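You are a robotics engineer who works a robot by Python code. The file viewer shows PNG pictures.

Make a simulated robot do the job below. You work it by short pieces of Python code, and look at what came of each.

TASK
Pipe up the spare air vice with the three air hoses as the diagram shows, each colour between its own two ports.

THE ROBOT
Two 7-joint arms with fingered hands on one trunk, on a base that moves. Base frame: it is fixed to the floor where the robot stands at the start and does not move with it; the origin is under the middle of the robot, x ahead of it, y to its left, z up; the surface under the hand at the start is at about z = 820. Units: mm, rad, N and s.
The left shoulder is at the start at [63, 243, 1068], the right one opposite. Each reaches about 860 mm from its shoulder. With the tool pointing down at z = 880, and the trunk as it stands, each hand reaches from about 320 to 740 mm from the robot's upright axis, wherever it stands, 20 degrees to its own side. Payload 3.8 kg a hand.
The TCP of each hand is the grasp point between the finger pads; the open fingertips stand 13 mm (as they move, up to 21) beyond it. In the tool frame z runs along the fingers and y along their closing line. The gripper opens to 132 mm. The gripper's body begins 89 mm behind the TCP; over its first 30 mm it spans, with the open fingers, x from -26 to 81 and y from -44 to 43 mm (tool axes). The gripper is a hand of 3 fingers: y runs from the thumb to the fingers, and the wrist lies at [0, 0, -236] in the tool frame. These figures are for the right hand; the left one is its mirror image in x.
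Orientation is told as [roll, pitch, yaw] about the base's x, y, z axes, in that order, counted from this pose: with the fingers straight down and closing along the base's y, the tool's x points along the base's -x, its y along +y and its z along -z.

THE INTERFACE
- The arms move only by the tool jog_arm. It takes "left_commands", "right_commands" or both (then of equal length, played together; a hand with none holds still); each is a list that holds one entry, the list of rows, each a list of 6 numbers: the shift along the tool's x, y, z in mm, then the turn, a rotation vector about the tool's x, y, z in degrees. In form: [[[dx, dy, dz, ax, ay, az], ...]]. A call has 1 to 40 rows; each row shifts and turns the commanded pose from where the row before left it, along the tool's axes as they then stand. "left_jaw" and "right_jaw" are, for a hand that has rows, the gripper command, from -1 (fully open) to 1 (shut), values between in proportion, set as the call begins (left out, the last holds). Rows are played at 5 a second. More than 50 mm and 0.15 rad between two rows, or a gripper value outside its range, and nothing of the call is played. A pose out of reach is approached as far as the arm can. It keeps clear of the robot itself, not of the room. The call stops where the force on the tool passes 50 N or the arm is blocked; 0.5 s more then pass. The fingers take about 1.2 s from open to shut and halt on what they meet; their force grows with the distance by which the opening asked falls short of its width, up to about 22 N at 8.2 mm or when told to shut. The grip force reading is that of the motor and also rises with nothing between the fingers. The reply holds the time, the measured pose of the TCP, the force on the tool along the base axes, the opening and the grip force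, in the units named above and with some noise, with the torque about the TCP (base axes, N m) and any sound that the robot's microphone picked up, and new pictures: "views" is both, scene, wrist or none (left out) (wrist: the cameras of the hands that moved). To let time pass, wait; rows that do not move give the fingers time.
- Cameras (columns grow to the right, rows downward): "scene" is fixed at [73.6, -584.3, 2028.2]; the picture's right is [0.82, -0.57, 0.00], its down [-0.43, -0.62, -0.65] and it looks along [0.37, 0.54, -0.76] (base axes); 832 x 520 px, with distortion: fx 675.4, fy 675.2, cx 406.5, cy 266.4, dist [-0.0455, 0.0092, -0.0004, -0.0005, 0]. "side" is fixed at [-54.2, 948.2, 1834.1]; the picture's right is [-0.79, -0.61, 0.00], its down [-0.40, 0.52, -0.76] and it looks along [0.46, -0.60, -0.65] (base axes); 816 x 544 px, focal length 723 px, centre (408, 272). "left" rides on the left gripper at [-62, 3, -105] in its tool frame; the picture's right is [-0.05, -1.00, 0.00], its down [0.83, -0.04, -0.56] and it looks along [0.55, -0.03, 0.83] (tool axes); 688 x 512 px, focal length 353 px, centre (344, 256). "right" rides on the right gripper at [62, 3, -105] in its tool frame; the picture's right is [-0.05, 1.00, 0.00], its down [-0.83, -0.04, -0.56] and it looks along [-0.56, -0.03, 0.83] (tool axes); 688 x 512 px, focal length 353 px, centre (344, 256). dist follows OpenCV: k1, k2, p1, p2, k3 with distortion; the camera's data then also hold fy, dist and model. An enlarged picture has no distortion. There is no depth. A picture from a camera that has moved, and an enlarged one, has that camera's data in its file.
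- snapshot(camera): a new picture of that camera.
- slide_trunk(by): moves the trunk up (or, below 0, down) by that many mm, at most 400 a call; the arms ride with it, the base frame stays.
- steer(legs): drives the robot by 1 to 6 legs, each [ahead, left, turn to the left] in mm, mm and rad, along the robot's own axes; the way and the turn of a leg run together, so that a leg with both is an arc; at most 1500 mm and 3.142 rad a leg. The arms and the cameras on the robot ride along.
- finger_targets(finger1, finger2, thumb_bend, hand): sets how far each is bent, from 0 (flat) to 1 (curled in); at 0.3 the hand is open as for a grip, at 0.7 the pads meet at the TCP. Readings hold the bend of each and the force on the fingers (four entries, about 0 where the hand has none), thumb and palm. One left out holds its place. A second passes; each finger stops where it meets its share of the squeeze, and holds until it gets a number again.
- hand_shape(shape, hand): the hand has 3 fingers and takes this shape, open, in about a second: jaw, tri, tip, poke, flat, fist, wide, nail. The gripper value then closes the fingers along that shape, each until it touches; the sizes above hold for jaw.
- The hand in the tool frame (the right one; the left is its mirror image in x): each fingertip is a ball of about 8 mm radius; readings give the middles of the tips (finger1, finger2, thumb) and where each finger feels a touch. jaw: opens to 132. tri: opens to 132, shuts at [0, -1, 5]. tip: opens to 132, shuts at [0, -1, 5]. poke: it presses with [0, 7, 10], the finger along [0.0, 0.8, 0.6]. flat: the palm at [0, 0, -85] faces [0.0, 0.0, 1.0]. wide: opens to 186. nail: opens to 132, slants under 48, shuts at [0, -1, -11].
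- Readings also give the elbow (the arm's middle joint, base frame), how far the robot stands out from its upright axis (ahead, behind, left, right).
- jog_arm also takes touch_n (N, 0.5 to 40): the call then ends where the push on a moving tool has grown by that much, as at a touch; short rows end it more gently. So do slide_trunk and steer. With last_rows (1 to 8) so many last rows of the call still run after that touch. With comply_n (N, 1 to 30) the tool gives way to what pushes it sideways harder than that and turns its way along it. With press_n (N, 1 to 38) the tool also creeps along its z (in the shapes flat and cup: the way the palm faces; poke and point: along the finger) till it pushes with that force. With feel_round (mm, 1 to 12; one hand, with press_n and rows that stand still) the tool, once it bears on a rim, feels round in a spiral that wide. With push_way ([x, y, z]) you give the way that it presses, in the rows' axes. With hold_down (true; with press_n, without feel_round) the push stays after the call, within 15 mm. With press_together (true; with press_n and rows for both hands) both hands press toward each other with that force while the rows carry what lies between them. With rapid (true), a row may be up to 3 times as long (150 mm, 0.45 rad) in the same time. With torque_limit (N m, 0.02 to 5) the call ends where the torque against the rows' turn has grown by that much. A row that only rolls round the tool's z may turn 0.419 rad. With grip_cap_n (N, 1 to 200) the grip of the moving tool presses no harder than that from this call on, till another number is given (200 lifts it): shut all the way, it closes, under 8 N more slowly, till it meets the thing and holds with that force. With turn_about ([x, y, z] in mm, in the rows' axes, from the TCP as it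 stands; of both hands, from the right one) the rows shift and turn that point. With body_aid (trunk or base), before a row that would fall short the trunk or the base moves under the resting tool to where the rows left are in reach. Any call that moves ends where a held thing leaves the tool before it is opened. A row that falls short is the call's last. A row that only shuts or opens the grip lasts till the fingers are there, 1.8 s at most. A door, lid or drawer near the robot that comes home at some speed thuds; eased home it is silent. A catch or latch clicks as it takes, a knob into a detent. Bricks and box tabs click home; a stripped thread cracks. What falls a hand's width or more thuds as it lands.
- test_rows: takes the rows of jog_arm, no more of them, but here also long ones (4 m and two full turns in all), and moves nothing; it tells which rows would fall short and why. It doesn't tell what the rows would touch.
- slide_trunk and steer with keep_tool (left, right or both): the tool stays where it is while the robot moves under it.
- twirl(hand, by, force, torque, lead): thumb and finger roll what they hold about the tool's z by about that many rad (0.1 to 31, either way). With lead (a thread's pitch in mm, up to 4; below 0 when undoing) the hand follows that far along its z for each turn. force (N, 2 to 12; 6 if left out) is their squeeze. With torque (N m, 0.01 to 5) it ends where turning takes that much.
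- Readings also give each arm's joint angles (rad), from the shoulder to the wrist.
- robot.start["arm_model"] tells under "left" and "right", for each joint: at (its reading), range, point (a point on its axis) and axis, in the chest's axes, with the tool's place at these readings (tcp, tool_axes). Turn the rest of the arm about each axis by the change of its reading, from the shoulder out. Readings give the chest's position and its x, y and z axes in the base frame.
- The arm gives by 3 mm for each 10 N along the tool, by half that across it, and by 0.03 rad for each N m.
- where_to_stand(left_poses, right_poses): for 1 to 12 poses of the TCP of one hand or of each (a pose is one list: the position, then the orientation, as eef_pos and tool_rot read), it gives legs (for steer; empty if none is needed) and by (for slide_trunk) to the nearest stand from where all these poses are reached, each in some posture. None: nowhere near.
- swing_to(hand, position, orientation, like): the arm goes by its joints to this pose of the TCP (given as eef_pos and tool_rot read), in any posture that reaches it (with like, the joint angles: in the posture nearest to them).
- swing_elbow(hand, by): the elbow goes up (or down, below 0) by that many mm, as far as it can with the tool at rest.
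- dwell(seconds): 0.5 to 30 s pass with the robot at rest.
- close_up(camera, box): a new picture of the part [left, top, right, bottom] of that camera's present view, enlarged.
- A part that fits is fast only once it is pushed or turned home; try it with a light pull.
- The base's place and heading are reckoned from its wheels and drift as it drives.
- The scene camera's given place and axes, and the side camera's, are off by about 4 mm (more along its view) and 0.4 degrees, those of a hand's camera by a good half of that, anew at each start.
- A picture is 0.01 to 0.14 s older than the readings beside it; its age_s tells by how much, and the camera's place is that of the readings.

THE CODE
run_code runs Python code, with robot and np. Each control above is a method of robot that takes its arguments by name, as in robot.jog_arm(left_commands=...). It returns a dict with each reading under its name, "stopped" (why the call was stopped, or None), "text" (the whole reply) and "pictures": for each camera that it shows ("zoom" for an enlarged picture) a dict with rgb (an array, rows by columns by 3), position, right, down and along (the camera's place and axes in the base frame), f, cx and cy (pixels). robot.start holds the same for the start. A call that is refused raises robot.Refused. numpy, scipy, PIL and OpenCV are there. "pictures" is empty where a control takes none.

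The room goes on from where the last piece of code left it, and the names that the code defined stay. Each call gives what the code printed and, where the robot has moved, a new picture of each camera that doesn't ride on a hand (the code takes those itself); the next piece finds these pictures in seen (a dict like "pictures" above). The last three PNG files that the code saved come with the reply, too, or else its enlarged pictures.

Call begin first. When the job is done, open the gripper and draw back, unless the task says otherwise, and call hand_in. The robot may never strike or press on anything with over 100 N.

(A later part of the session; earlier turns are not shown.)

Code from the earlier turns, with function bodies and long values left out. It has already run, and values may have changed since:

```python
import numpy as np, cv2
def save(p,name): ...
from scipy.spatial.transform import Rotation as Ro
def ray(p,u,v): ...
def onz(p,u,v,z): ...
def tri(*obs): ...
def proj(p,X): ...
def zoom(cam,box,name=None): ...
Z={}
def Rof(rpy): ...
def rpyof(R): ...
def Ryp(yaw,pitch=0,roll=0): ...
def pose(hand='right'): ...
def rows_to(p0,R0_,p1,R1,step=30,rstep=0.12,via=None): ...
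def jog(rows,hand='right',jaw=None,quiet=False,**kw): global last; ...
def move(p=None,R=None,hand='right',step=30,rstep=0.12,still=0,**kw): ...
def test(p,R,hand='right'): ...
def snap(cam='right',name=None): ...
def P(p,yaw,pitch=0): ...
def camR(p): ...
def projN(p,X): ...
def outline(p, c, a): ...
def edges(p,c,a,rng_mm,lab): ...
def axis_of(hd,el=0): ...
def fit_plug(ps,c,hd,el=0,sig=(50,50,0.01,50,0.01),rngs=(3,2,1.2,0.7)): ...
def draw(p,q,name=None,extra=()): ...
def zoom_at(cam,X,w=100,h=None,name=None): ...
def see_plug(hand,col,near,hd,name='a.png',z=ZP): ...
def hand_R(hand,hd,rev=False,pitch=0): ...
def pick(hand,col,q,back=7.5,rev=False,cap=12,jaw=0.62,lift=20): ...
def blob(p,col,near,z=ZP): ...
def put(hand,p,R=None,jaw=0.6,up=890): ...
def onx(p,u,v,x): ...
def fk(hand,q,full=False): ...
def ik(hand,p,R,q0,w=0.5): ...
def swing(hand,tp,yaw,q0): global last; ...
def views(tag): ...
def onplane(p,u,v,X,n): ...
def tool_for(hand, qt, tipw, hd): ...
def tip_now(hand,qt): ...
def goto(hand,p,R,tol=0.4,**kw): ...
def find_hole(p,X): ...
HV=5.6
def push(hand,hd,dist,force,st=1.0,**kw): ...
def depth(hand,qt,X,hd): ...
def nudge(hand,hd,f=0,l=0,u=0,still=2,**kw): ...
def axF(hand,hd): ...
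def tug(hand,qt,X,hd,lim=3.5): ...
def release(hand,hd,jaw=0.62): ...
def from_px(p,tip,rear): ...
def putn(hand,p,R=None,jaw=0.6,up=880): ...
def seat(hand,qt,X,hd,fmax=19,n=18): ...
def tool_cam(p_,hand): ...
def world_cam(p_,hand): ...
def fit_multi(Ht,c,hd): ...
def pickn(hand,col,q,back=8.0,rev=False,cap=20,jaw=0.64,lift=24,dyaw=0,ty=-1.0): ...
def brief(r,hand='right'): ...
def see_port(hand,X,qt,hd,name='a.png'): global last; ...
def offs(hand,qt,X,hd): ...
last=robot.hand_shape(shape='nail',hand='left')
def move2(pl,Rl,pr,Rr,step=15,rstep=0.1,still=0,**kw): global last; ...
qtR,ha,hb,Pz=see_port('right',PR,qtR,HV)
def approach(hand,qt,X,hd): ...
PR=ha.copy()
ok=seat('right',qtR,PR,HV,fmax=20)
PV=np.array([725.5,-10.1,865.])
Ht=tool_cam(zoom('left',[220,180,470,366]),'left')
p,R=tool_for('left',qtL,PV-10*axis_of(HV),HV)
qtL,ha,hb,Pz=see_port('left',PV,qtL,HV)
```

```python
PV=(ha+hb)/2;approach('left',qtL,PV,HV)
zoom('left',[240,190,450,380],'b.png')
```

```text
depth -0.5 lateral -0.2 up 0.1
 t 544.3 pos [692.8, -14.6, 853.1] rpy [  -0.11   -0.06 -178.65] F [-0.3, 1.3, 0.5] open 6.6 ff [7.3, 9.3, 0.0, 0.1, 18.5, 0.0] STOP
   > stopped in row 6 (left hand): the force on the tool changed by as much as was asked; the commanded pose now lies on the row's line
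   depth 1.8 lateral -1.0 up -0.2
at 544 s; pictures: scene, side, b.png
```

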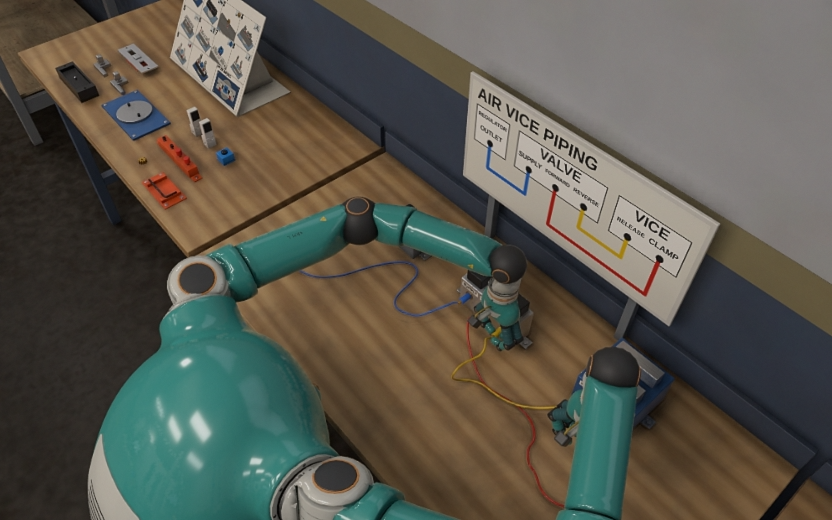

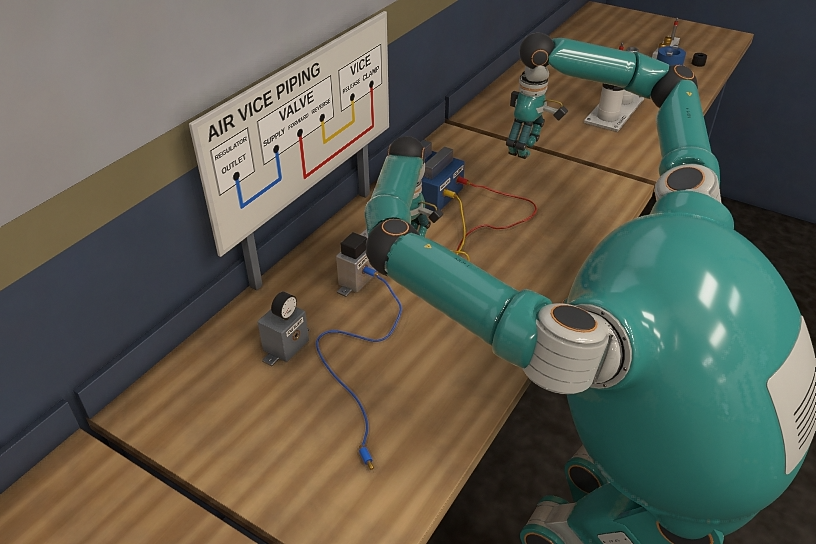

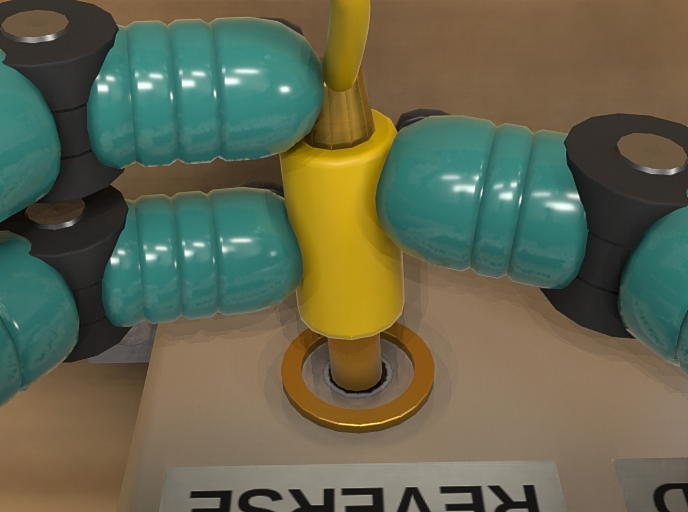

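```python
nudge('left',HV,0,0.7,0,quiet=True)
ok=seat('left',qtL,PV,HV,fmax=20);print(ok)
if ok:
    nudge('left',HV,1.0)
    zoom('left',[240,190,450,380],'a.png')
    tug('left',qtL,PV,HV)
zoom('left',[240,190,450,380],'b.png')
```

```text
F -1.3 side 1.9 up 1.2 depth 2.6 [7.4, 9.4, 0.0, 0.1, 18.7, 0.0] []
   F -3.4 side 1.4 up 1.0 depth 2.4 [7.2, 9.5, 0.0, 0.0, 18.8, 0.0] []
   F -5.5 side 1.2 up 0.4 depth 4.8 [7.3, 9.4, 0.1, 0.0, 18.7, 0.0] []
   F -6.8 side 1.8 up 1.5 depth 5.3 [7.5, 9.2, 0.0, 0.0, 18.9, 0.1] []
   F -6.6 side 2.2 up 1.2 depth 7.5 [7.2, 9.4, 0.1, 0.1, 19.3, 0.0] []
   F -9.1 side 2.0 up 0.8 depth 8.4 [7.3, 9.1, 0.0, 0.0, 19.5, 0.0] []
   F -10.6 side 1.9 up 1.6 depth 8.7 [7.4, 9.0, 0.0, 0.1, 19.7, 0.0] []
   F -13.0 side 2.6 up 2.0 depth 9.0 [7.4, 9.0, 0.1, 0.1, 20.2, 0.0] []
   F -16.5 side 4.0 up 1.4 depth 9.3 [7.7, 8.5, 0.0, 0.0, 20.9, 0.1] []
   F -18.7 side 4.9 up 2.2 depth 9.8 [7.5, 8.0, 0.1, 0.1, 21.7, 0.1] []
   F -19.1 side 3.8 up 2.3 depth 10.8 [7.5, 8.1, 0.0, 0.1, 22.0, 0.0] []
   F -21.4 side 5.9 up 2.4 depth 11.8 [7.4, 7.8, 0.0, 0.1, 22.3, 0.0] []
False
at 553 s; pictures: scene, side, b.png
```

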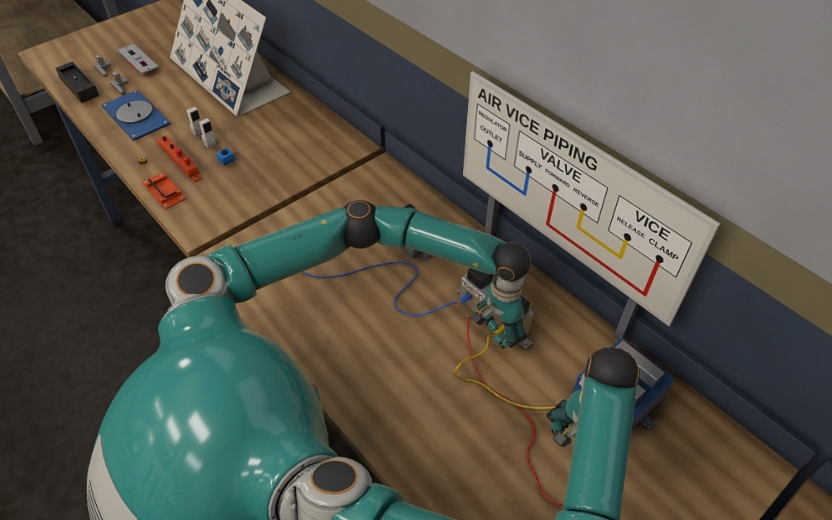

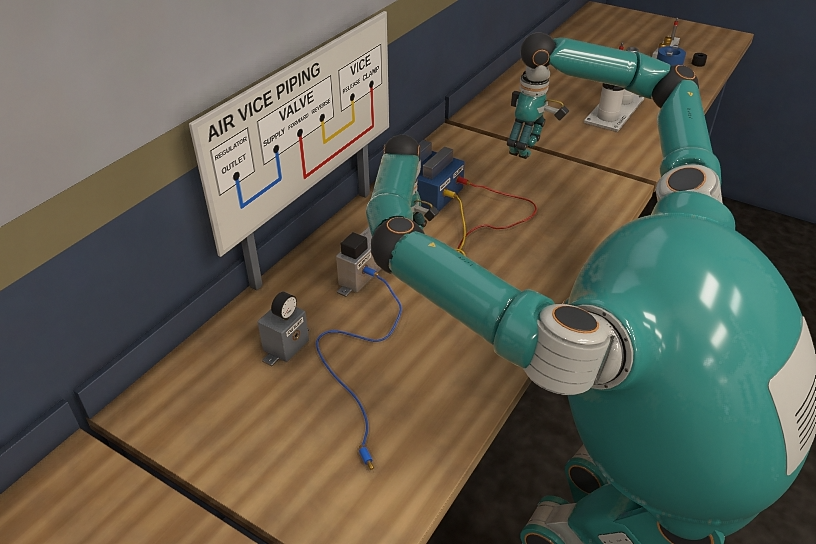

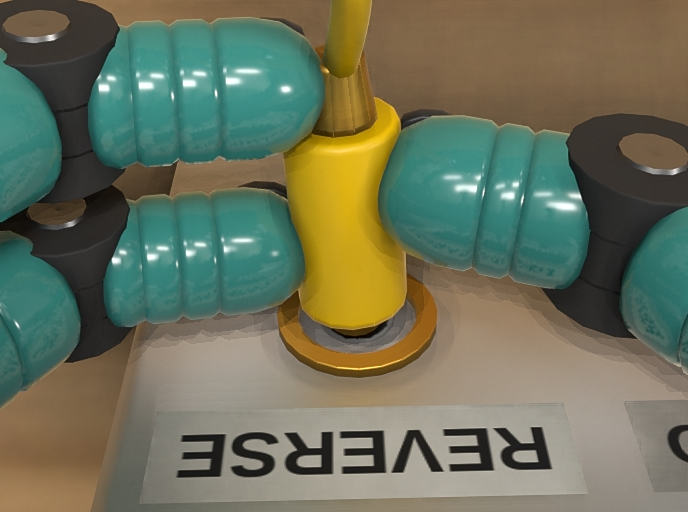

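```python
snapd=False
for i in range(8):
    F=np.array(last.get('left_mean force',last['left_ft_force']));s,u,f=F@axis_of(HV+90),F[2],F@axis_of(HV)
    r=nudge('left',HV,(1.0 if (abs(s)<2.5 and f>-17) else 0),float(np.clip(0.25*s,-1.2,1.2)),float(np.clip(0.2*u,-0.6,0.6)));depth('left',qtL,PV,HV)
    if 'heard' in r['text']: snapd=True;break
print(snapd)
zoom('left',[240,190,450,380],'b.png')
```

```text
t 554.1 pos [703.0, -13.9, 854.1] rpy [  -0.17   -0.29 -178.93] F [-20.78, 3.08, 2.21] open 6.3 ff [7.5, 8.4, 0.1, 0.1, 21.3, 0.0] 
   depth 12.1 lateral -1.5 up 0.7
 t 554.8 pos [706.0, -11.7, 855.7] rpy [  -0.06   -0.17 -178.93] F [-12.63, -0.44, 1.73] open 6.2 ff [7.3, 9.9, 0.0, 0.0, 18.5, 0.0] 
   > heard: snap
   depth 15.3 lateral 0.4 up 2.4
True
at 555 s; pictures: scene, side, b.png
```

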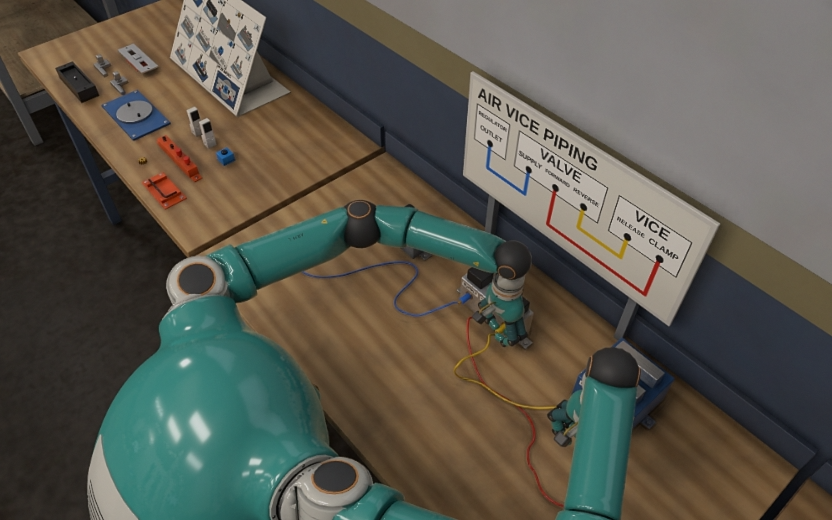

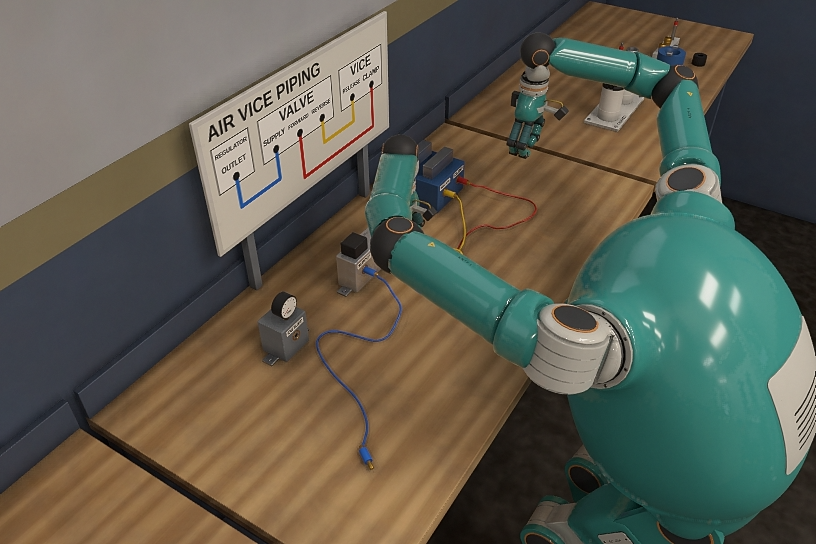

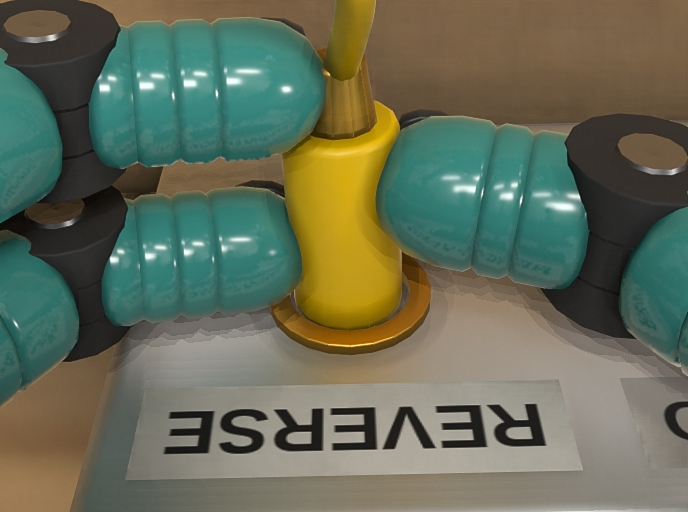

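```python
tug('left',qtL,PV,HV)
release('left',HV,jaw=0.65)
zoom_at('left',PV,80,name='b.png')
move((570,200,960),Ryp(160),'left',quiet=True)
move((460,410,920),Ryp(150),'left',jaw=0.64,quiet=True)
move((436,426,865),Ryp(150),'left',step=15,still=3);print(last['left_joint angles'])
F3=snap('left','a.png')
```

```text
F -9.6 depth 15.2 []
   F -4.2 depth 14.8 []
   F -2.6 depth 15.0 []
   F 1.1 depth 14.7 []
   F 3.7 depth 14.5 []
 t 560.5 pos [704.8, -11.3, 853.0] rpy [  -0.23   -0.23 -178.65] F [0.31, -0.46, 0.33] open 23.8 ff [0.0, 0.1, 0.1, 0.0, 1.1, 0.1] 
 t 564.1 pos [661.4, -15.1, 917.5] rpy [  -0.11   -0.11 -178.65] F [0.1, 0.7, 0.8] open 23.5 ff [0.1, 0.1, 0.0, 0.0, 0.0, 0.1] 
 t 570.1 pos [435.9, 427.2, 866.4] rpy [  0.29  -0.11 150.29] F [0.31, 0.49, -0.06] open 23.5 ff [0.0, 0.0, 0.1, 0.0, 0.0, 0.1] 
[1.599, 2.169, -1.314, 2.361, -1.354, 1.232, 1.63]
at 570 s; pictures: scene, side, b.png, a.png
```

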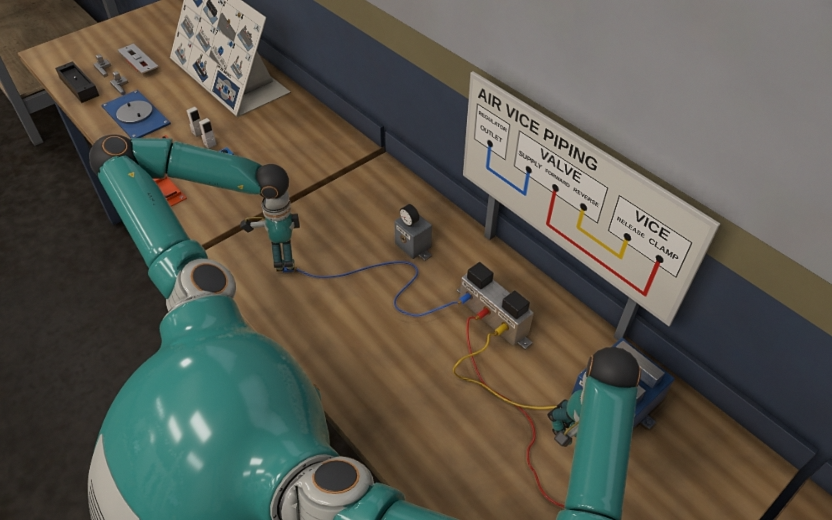

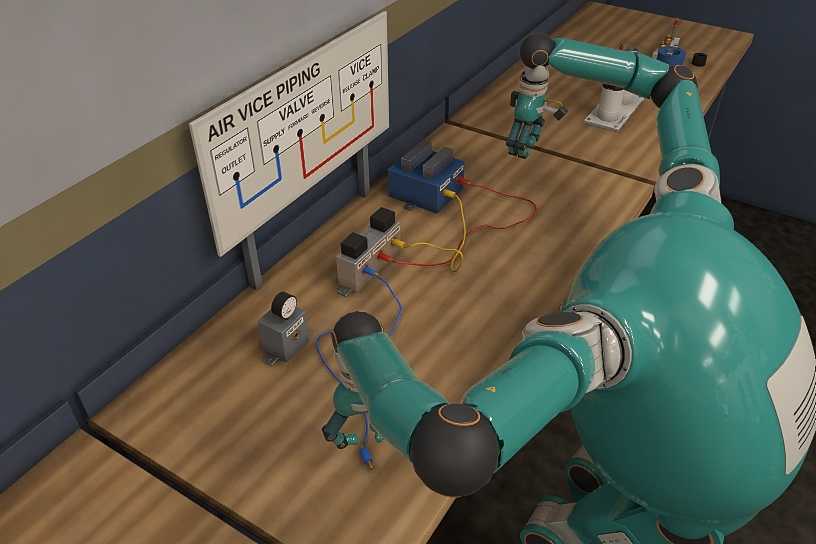

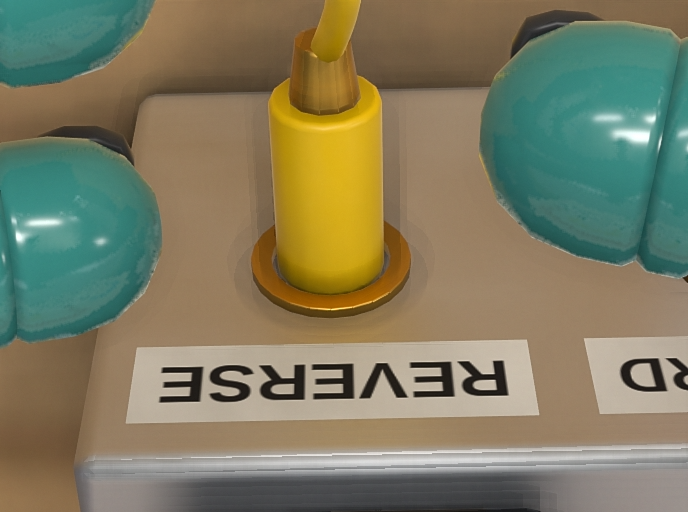

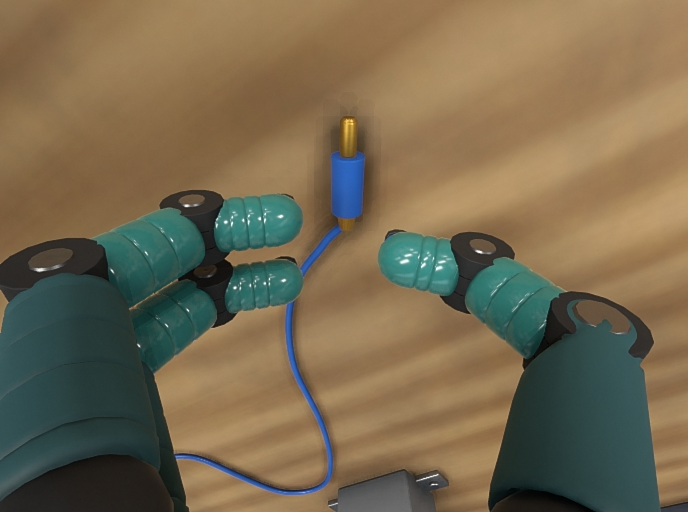

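```python
q=from_px(F3,(348,118),(346,228));print(q)
qt=pickn('left','b',q,back=4,rev=True,cap=14)
if qt is not None:
    move((425,490,850),Ryp(115),'left',step=12,quiet=True);print(last['left_joint angles'])
    move((480,500,850),Ryp(65),'left',step=12,quiet=True);print(last['left_joint angles'])
    putn('left',(545,480),Ryp(25),up=885);print(last['left_joint angles'])
    zoom('scene',[250,170,500,360],'a.png')
```

```text
[434.95 428.36 827.   152.41   0.  ]
plug [433.74 429.44 827.   152.34  -0.  ] blob [435.42 428.53 827.  ]
 t 575.1 pos [438.3, 426.5, 818.0] rpy [ -0.17  -0.06 152.41] F [0.9, -0.3, 0.5] open 23.9 ff [0.3, 0.0, 0.0, 0.0, 0.2, 0.1] STOP
   > stopped in row 7 (left hand): the force on the tool changed by as much as was asked; the commanded pose now lies on the row's line
  down [  -2.91   -0.79   -9.   -180.11   -0.  ] err 1.1 0.2
 t 577.7 pos [437.9, 426.0, 816.8] rpy [ -0.17  -0.06 152.41] F [0.4, 0.9, 1.7] open 24.1 ff [0.4, 0.0, 0.1, 0.0, 0.4, 0.1] STOP
   > stopped in row 6 (left hand): the force on the tool changed by as much as was asked; the commanded pose now lies on the row's line
  down [  -5.18   -1.04  -10.2  -180.27    0.  ] err -1.2 -0.0
 t 580.1 pos [436.0, 427.0, 817.1] rpy [ -0.17  -0.06 152.41] F [0.1, 0.0, 0.5] open 24.1 ff [0.3, 0.0, 0.1, 0.0, 0.2, 0.0] STOP
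   > stopped in row 5 (left hand): the force on the tool changed by as much as was asked; the commanded pose now lies on the row's line
  down [  -3.26   -0.91   -9.9  -180.12   -0.  ] err 0.7 0.1
 t 582.6 pos [437.3, 426.3, 817.4] rpy [ -0.17  -0.06 152.29] F [0.1, -0.2, 1.6] open 24.0 ff [0.6, 0.0, 0.0, 0.1, 0.1, 0.1] STOP
   > stopped in row 5 (left hand): the force on the tool changed by as much as was asked; the commanded pose now lies on the row's line
  down [ -3.16  -1.13  -9.6  179.9   -0.  ] err 0.8 -0.1
 t 585.7 pos [436.4, 426.9, 841.5] rpy [ -0.17  -0.06 152.41] F [0.22, -0.3, 0.1] open 9.6 ff [3.6, 3.1, 0.0, 0.0, 7.1, 0.1] 
zg 814.9 [[-12.1, 11.3, -10.2], [12.4, 10.9, -10.7], [0.3, -14.6, -13.0]] [[-11.6, 6.1, -11.2], [8.2, 5.6, -10.7], [-0.4, -7.7, -10.7]]
in hand [ -5.49  -0.43 -12.1  182.23  -0.  ]
[1.525, 2.258, -1.414, 2.241, -1.34, 1.122, 0.761]
[1.525, 2.096, -1.349, 2.058, -1.33, 1.201, -0.113]
 t 593.9 pos [544.4, 479.0, 816.6] rpy [-0.23 -0.4  25.1 ] F [0.12, 0.08, 2.96] open 28.6 ff [0.4, 0.2, 0.0, 0.0, 0.0, 0.1] 
[1.567, 1.92, -1.194, 1.899, -1.323, 1.384, -0.75]
at 596 s; pictures: scene, side, b.png, a.png
```

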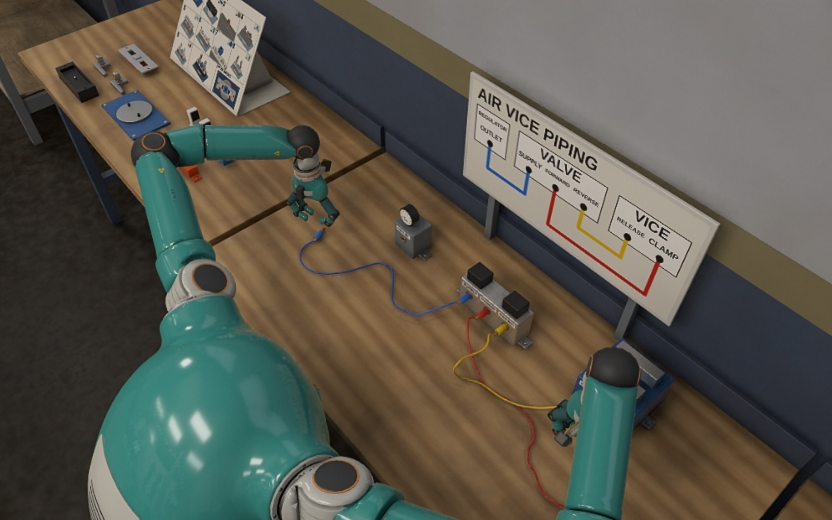

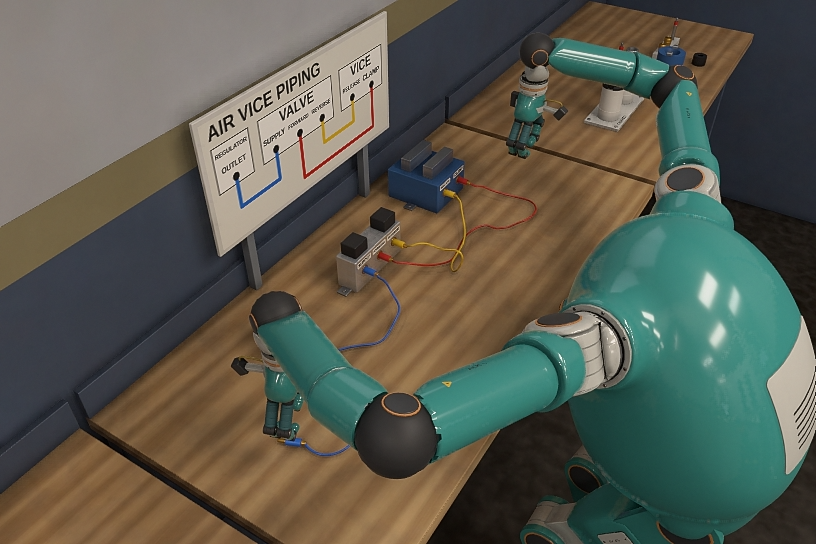

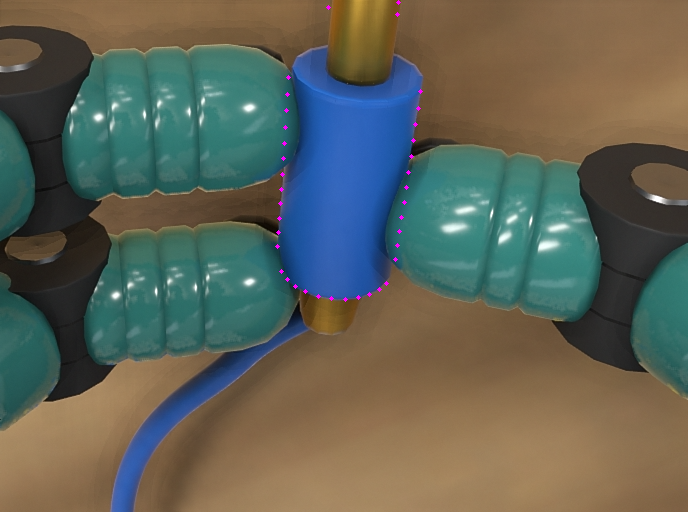

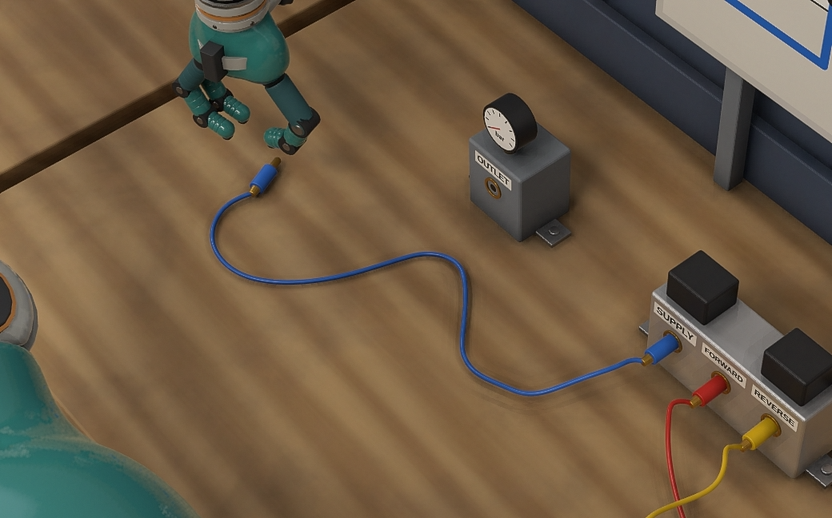

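```python
Sg=zoom('scene',[385,195,445,265],'c.png')
print('side gauge ray',ray(Z['side_reg'],432,168))
move((545,480,888),Ryp(115),'left',quiet=True)
move((541,478,865),Ryp(205),'left',still=3);print(last['left_joint angles'])
q=see_plug('left','b',(549,481),25,'a.png')
qtL=pickn('left','b',q,back=7.3,dyaw=-2,ty=0,lift=24)
```

```text
side gauge ray (array([ -54.2,  948.2, 1834.1]), array([ 0.57, -0.47, -0.68]))
 t 602.1 pos [541.4, 477.7, 865.2] rpy [   0.29    0.11 -155.04] F [-0.03, 0.11, 0.01] open 24.8 ff [0.1, 0.1, 0.0, 0.1, 0.1, 0.1] 
[1.401, 1.911, -1.082, 1.911, -1.339, 1.333, 2.402]
plug [549.42 482.18 827.    29.8    0.  ] blob [550.82 483.06 827.  ]
plug [547.55 480.83 827.    29.78   0.  ] blob [549.76 482.13 827.  ]
 t 607.3 pos [544.3, 478.7, 817.9] rpy [  -0.23    0.   -152.23] F [-0.3, -0.2, 0.8] open 24.5 ff [0.3, 0.1, 0.0, 0.1, 0.0, 0.1] STOP
   > stopped in row 7 (left hand): the force on the tool changed by as much as was asked; the commanded pose now lies on the row's line
  down [ 7.31 -1.17 -9.1  -2.02 -0.  ] err 0.0 -1.2
 t 610.7 pos [543.9, 478.9, 839.7] rpy [  -0.23    0.06 -152.23] F [-0.36, -0.23, -0.03] open 6.3 ff [7.5, 9.0, 0.0, 0.0, 16.8, 0.0] 
zg 816.4 [[-11.7, 9.2, -11.5], [12.0, 9.9, -10.8], [-0.3, -14.1, -12.0]] [[-10.4, 4.6, -10.9], [11.4, 4.8, -9.9], [1.6, -7.6, -11.0]]
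in hand [  6.14  -0.86 -10.6   -4.75  -0.  ]
at 611 s; pictures: scene, side, c.png, a.png, b.png
```

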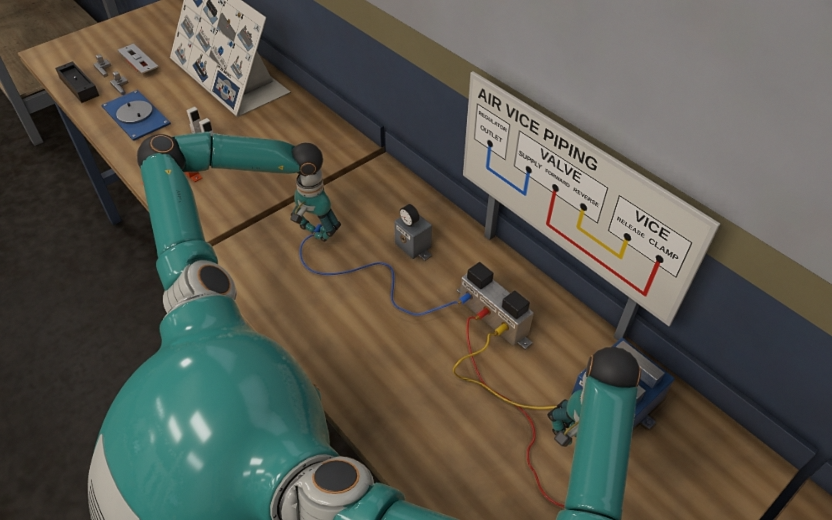

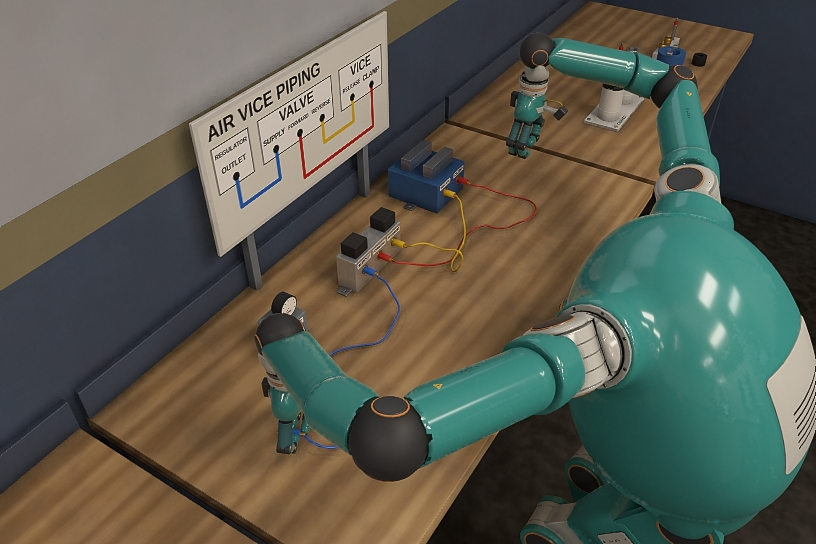

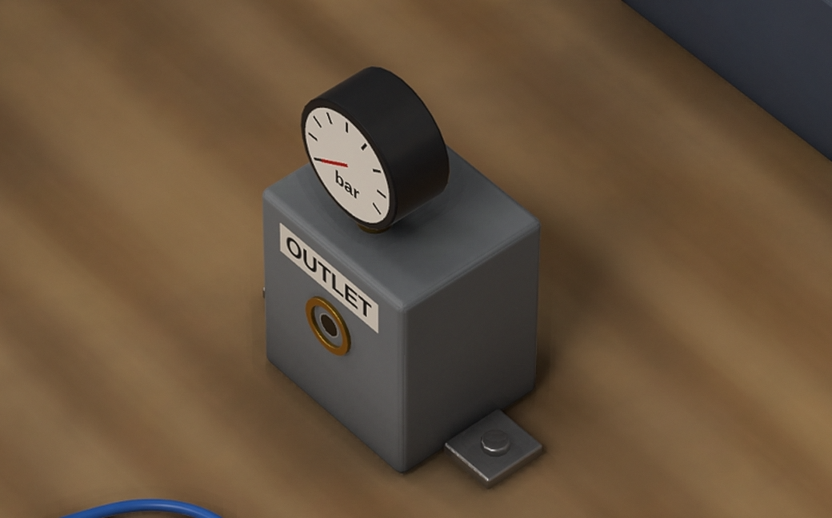

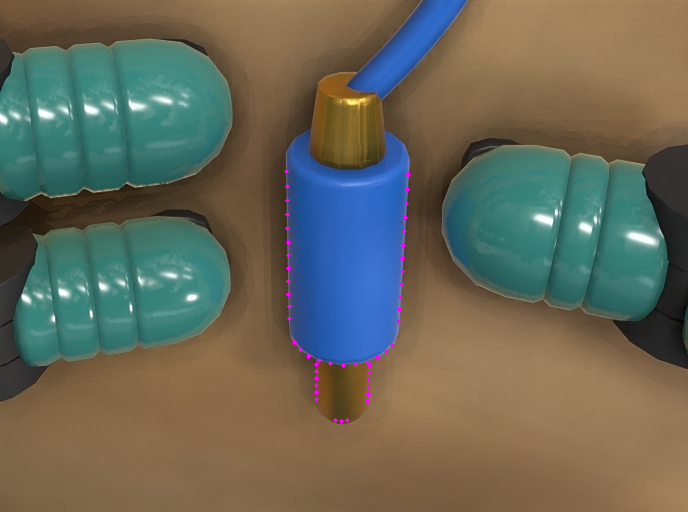

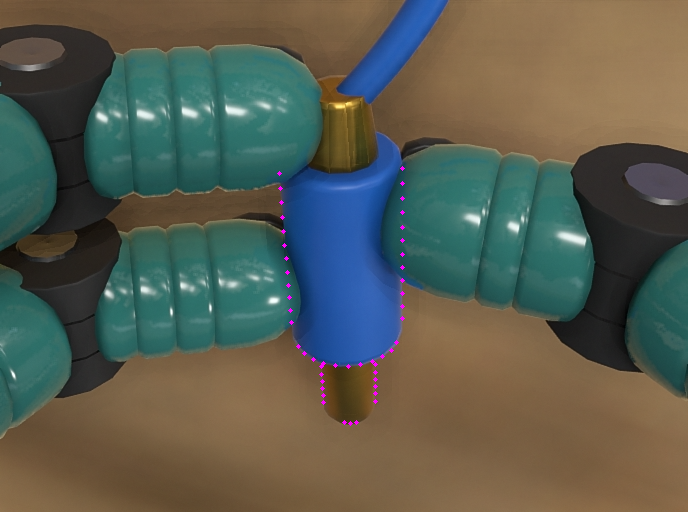

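```python
gz=tri((Z['side_reg'],432,168),(Sg,347,165));oz=tri((Z['side_reg'],477,333),(Sg,329,325));print(gz,oz,'gauge behind face',(gz[0]-oz[0])@axis_of(HV),'above',gz[0][2]-oz[0][2])
print(tri((Z['side_reg'],388,321),(Sg,265,193)),tri((Z['side_reg'],529,187),(Sg,403,309)))
Ht=tool_cam(zoom('left',[220,180,470,366]),'left');qtL=fit_plug(Ht,np.array([qtL[0]-0.6,qtL[1],-11.3]),qtL[3],0,sig=(5,5,0.01,10,0.01));print(qtL)
PO=np.array([693.5,324.3,865.])
move((570,410,890),Ryp(180),'left',step=12,quiet=True)
p,R=tool_for('left',qtL,PO-40*axis_of(HV)+[0,0,15],HV);move(p,R,'left',step=12,still=3);print(last['left_joint angles'])
F4=world_cam(snap('left','a.png'),'left')
```

```text
(array([703.98, 319.7 , 924.07]), [0.16, 0.16]) (array([695.85, 318.4 , 857.17]), [0.0, 0.0]) gauge behind face 8.215727607250466 above 66.90222390951692
(array([695.02, 352.41, 890.  ]), [0.39, 0.39]) (array([701.03, 284.75, 891.19]), [0.37, 0.37])
[  5.47  -0.84 -11.3   -4.59  -0.  ]
 t 615.4 pos [620.1, 316.2, 870.4] rpy [   0.23    0.23 -178.99] F [-0.06, -0.09, 0.13] open 6.3 ff [7.6, 9.1, 0.1, 0.0, 17.1, 0.0] 
[1.628, 1.412, -1.028, 1.841, -1.501, 1.595, 2.414]
at 615 s; pictures: scene, side, a.png
```

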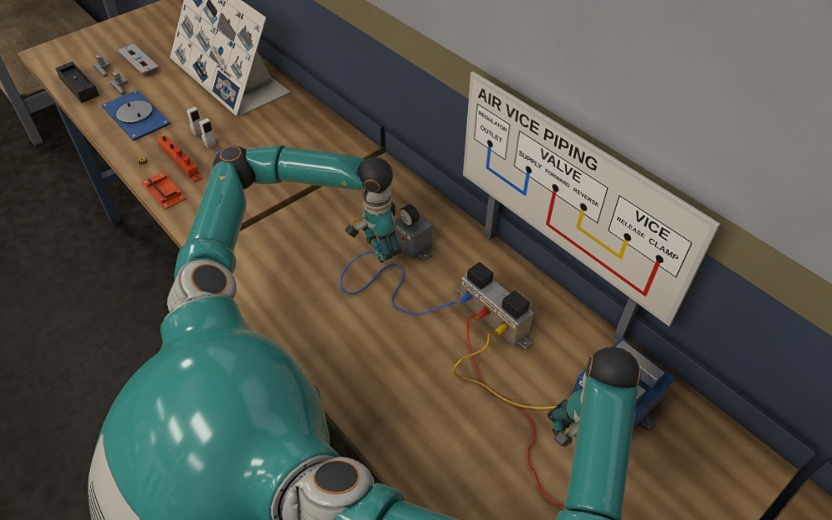

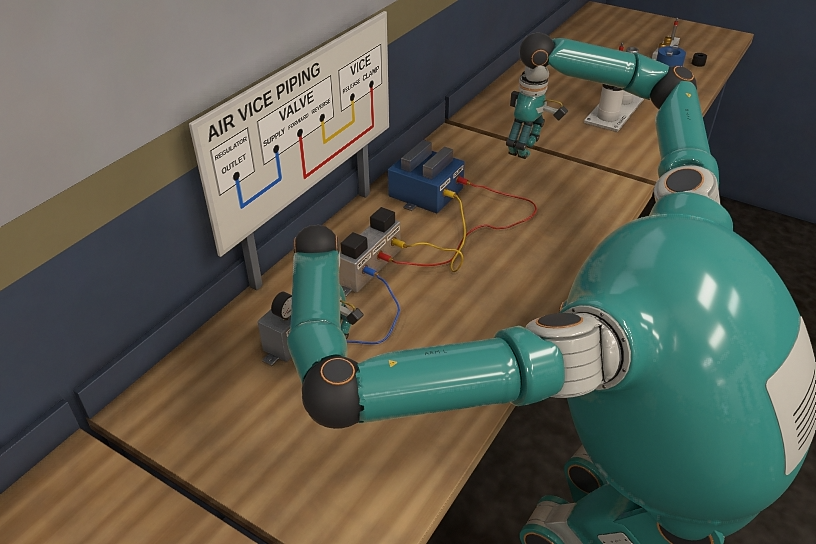

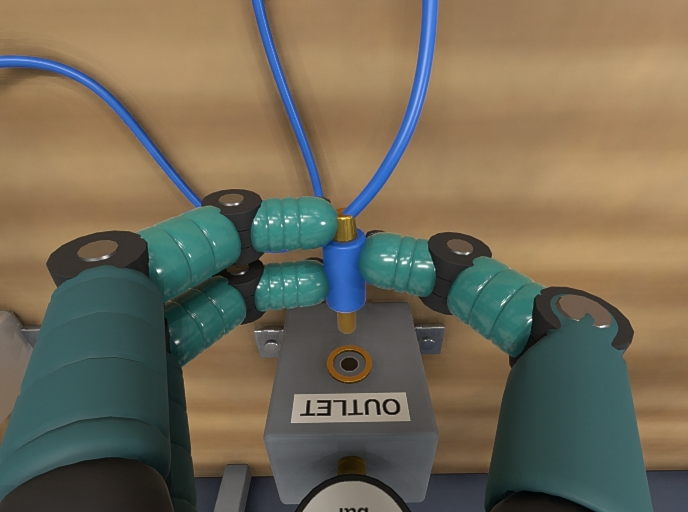

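```python
e1,e2=onz(F4,287,303,820),onz(F4,411,303,820);d=e2-e1;print(e1,e2,np.degrees(np.arctan2(-d[0],d[1])))
print(onz(F4,349.5,364,865),onplane(F4,349.5,364,e1,axis_of(HV)))
PO=onz(F4,349.5,364,865)
p,R=tool_for('left',qtL,PO-11*axis_of(HV),HV)
Rl=Ro.from_rotvec(np.radians(-1.5)*axis_of(HV+90)).as_matrix();tipw=PO-11*axis_of(HV)
p,R=tipw+Rl@(p-tipw),Rl@R;print('tool z',R[:,2]*100)
goto('left',p,R,step=8,tol=0.8)
qtL,ha,hb,Pz=see_port('left',PO,qtL,HV);depth('left',qtL,hb,HV)
zoom('scene',[360,170,460,270],'b.png')
```

```text
[696.85 288.44 820.  ] [691.65 360.26 820.  ] 4.142882506098352
[692.64 324.12 865.  ] [693.35 324.18 864.42]
tool z [  2.61   0.26 -99.97]
 t 617.6 pos [648.8, 319.8, 853.1] rpy [  -0.52    1.6  -178.99] F [0.01, -0.11, -0.21] open 6.3 ff [7.6, 9.1, 0.1, 0.0, 17.0, 0.0] 
in hand [  5.38  -0.89 -11.3   -4.57  -0.  ] hole px [324.23 244.2 ] size 8.0 6.2 on plane [692.63 324.16 864.83] on z [692.43 324.14 865.  ] tip [681.7  323.4  865.25]
   depth -10.8 lateral 0.3 up 0.3
at 618 s; pictures: scene, side, a.png, b.png
```

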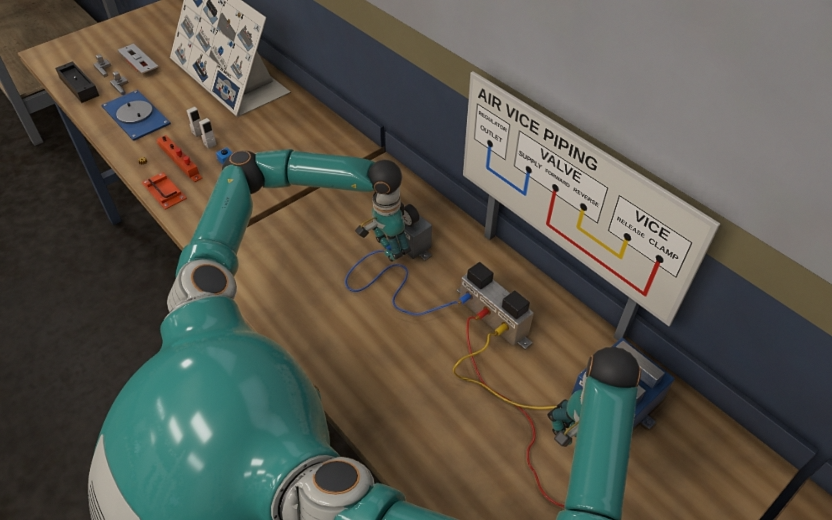

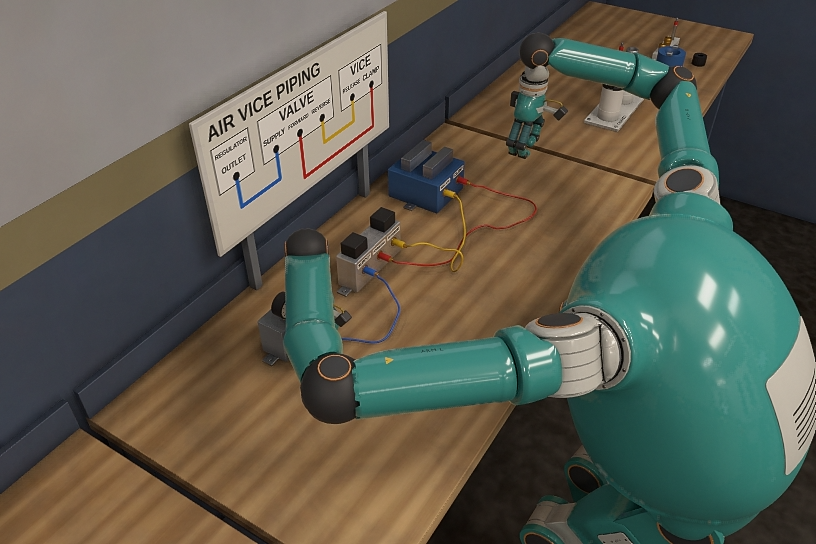

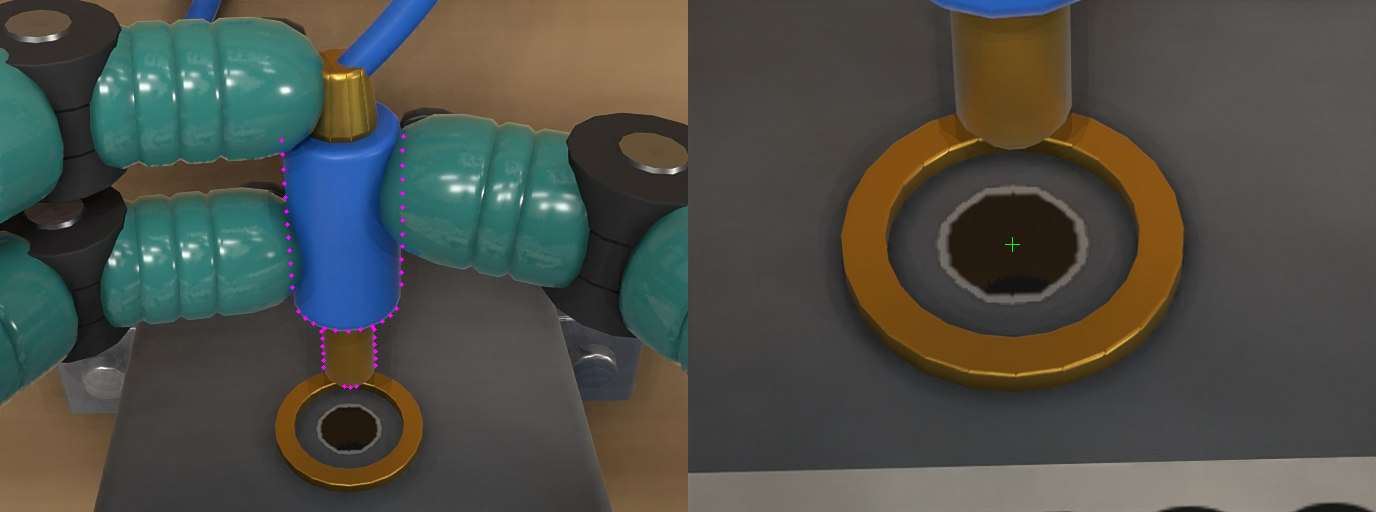

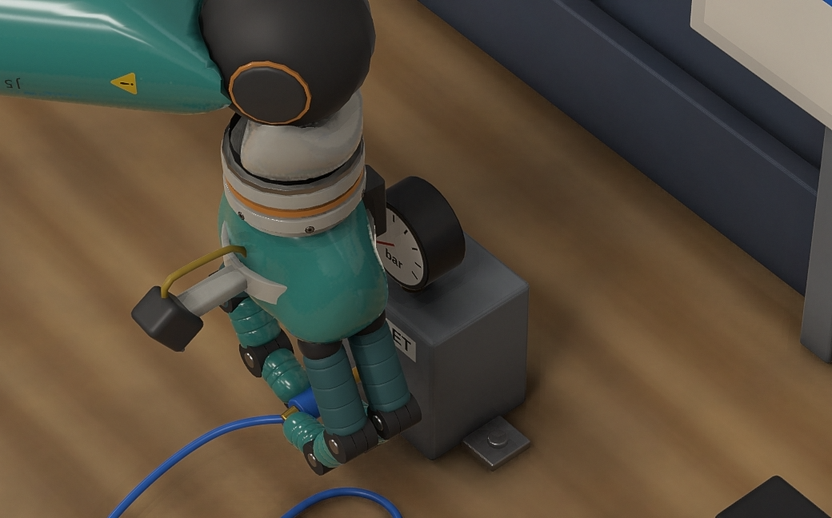

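```python
PO=(ha+hb)/2;approach('left',qtL,PO,HV)
zoom('left',[240,190,450,380],'a.png')
```

```text
depth 0.4 lateral -0.1 up 0.4
 t 622.8 pos [663.4, 320.0, 853.8] rpy [   0.      1.49 -178.88] F [-1.3, 0.2, 0.4] open 6.3 ff [7.6, 9.8, 0.0, 0.0, 17.7, 0.0] STOP
   > stopped in row 7 (left hand): the force on the tool changed by as much as was asked; the commanded pose now lies on the row's line
   depth 3.7 lateral -0.8 up 1.0
at 623 s; pictures: scene, side, a.png
```

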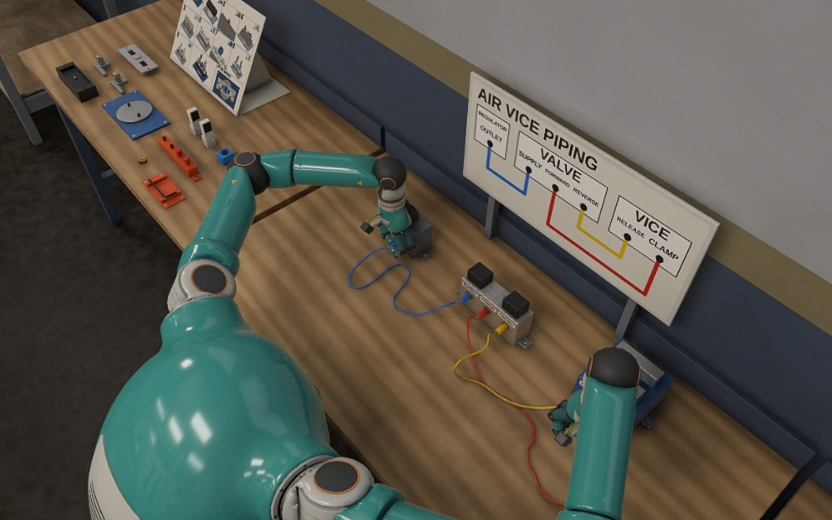

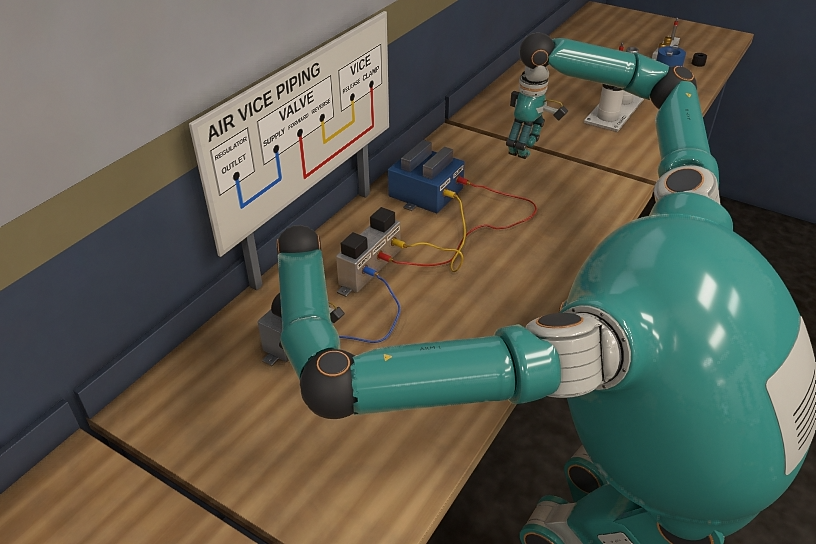

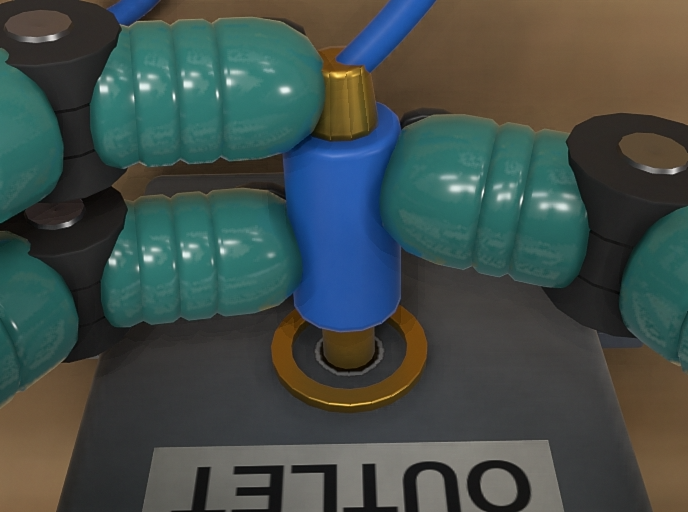

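```python
ok=False
for i in range(18):
    F=np.array(last.get('left_mean force',last['left_ft_force']));s,u,f=F@axis_of(HV+90),F[2],F@axis_of(HV)
    r=nudge('left',HV,(1.3 if f>-17 else 0.3),float(np.clip(0.25*s,-1,1)) if abs(s)>1 else 0,float(np.clip(0.15*u,-0.5,0.5)) if abs(u)>1.5 else 0,quiet=True)
    h=[l for l in r['text'].split('\n') if 'heard' in l]
    print('   F',r.get('left_mean force'),'depth %.1f'%offs('left',qtL,PO,HV)[0],r['left_finger forces'],r['left_torque'],h)
    if h: ok=True;break
    if r['left_finger forces'][5]>1 or axF('left',HV)<-21: break
print(ok)
zoom('left',[240,190,450,380],'a.png');zoom('scene',[360,170,460,270],'b.png')
```

```text
F [-0.37, -0.23, 0.65] depth 3.8 [7.6, 9.8, 0.0, 0.0, 17.8, 0.0] [-0.02, -0.03, 0.0] []
   F [-5.5, -0.76, 0.3] depth 4.3 [8.1, 9.7, 0.1, 0.1, 18.0, 0.1] [0.04, -0.07, 0.01] []
   F [-3.64, -0.66, 0.8] depth 7.0 [7.8, 9.7, 0.0, 0.1, 17.9, 0.0] [0.02, -0.07, 0.01] []
   F [-3.9, 0.02, 0.84] depth 6.3 [7.9, 9.7, 0.0, 0.0, 17.9, 0.0] [0.01, -0.05, 0.02] []
   F [-5.77, -0.06, 0.38] depth 8.4 [8.0, 9.5, 0.0, 0.1, 18.1, 0.0] [0.01, -0.1, -0.02] []
   F [-7.84, 0.31, 0.8] depth 8.1 [8.4, 9.0, 0.1, 0.0, 18.7, 0.0] [0.02, -0.09, 0.05] []
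   F [-9.31, -0.22, 1.07] depth 8.6 [8.4, 9.6, 0.1, 0.0, 18.3, 0.0] [0.0, -0.06, 0.01] []
   F [-12.06, -0.03, 2.45] depth 9.9 [9.1, 9.6, 0.1, 0.0, 19.7, 0.1] [0.03, -0.16, 0.03] []
   F [-13.57, -1.05, 1.45] depth 10.2 [9.3, 10.1, 0.0, 0.1, 18.6, 0.0] [-0.01, -0.16, 0.03] []
   F [-14.49, -0.72, 1.48] depth 10.6 [9.5, 9.6, 0.1, 0.0, 19.1, 0.0] [0.0, -0.18, 0.02] []
   F [-11.45, -1.12, 1.58] depth 12.7 [9.0, 10.2, 0.0, 0.0, 18.5, 0.1] [-0.01, -0.16, 0.0] ['heard: snap']
True
at 631 s; pictures: scene, side, a.png, b.png
```

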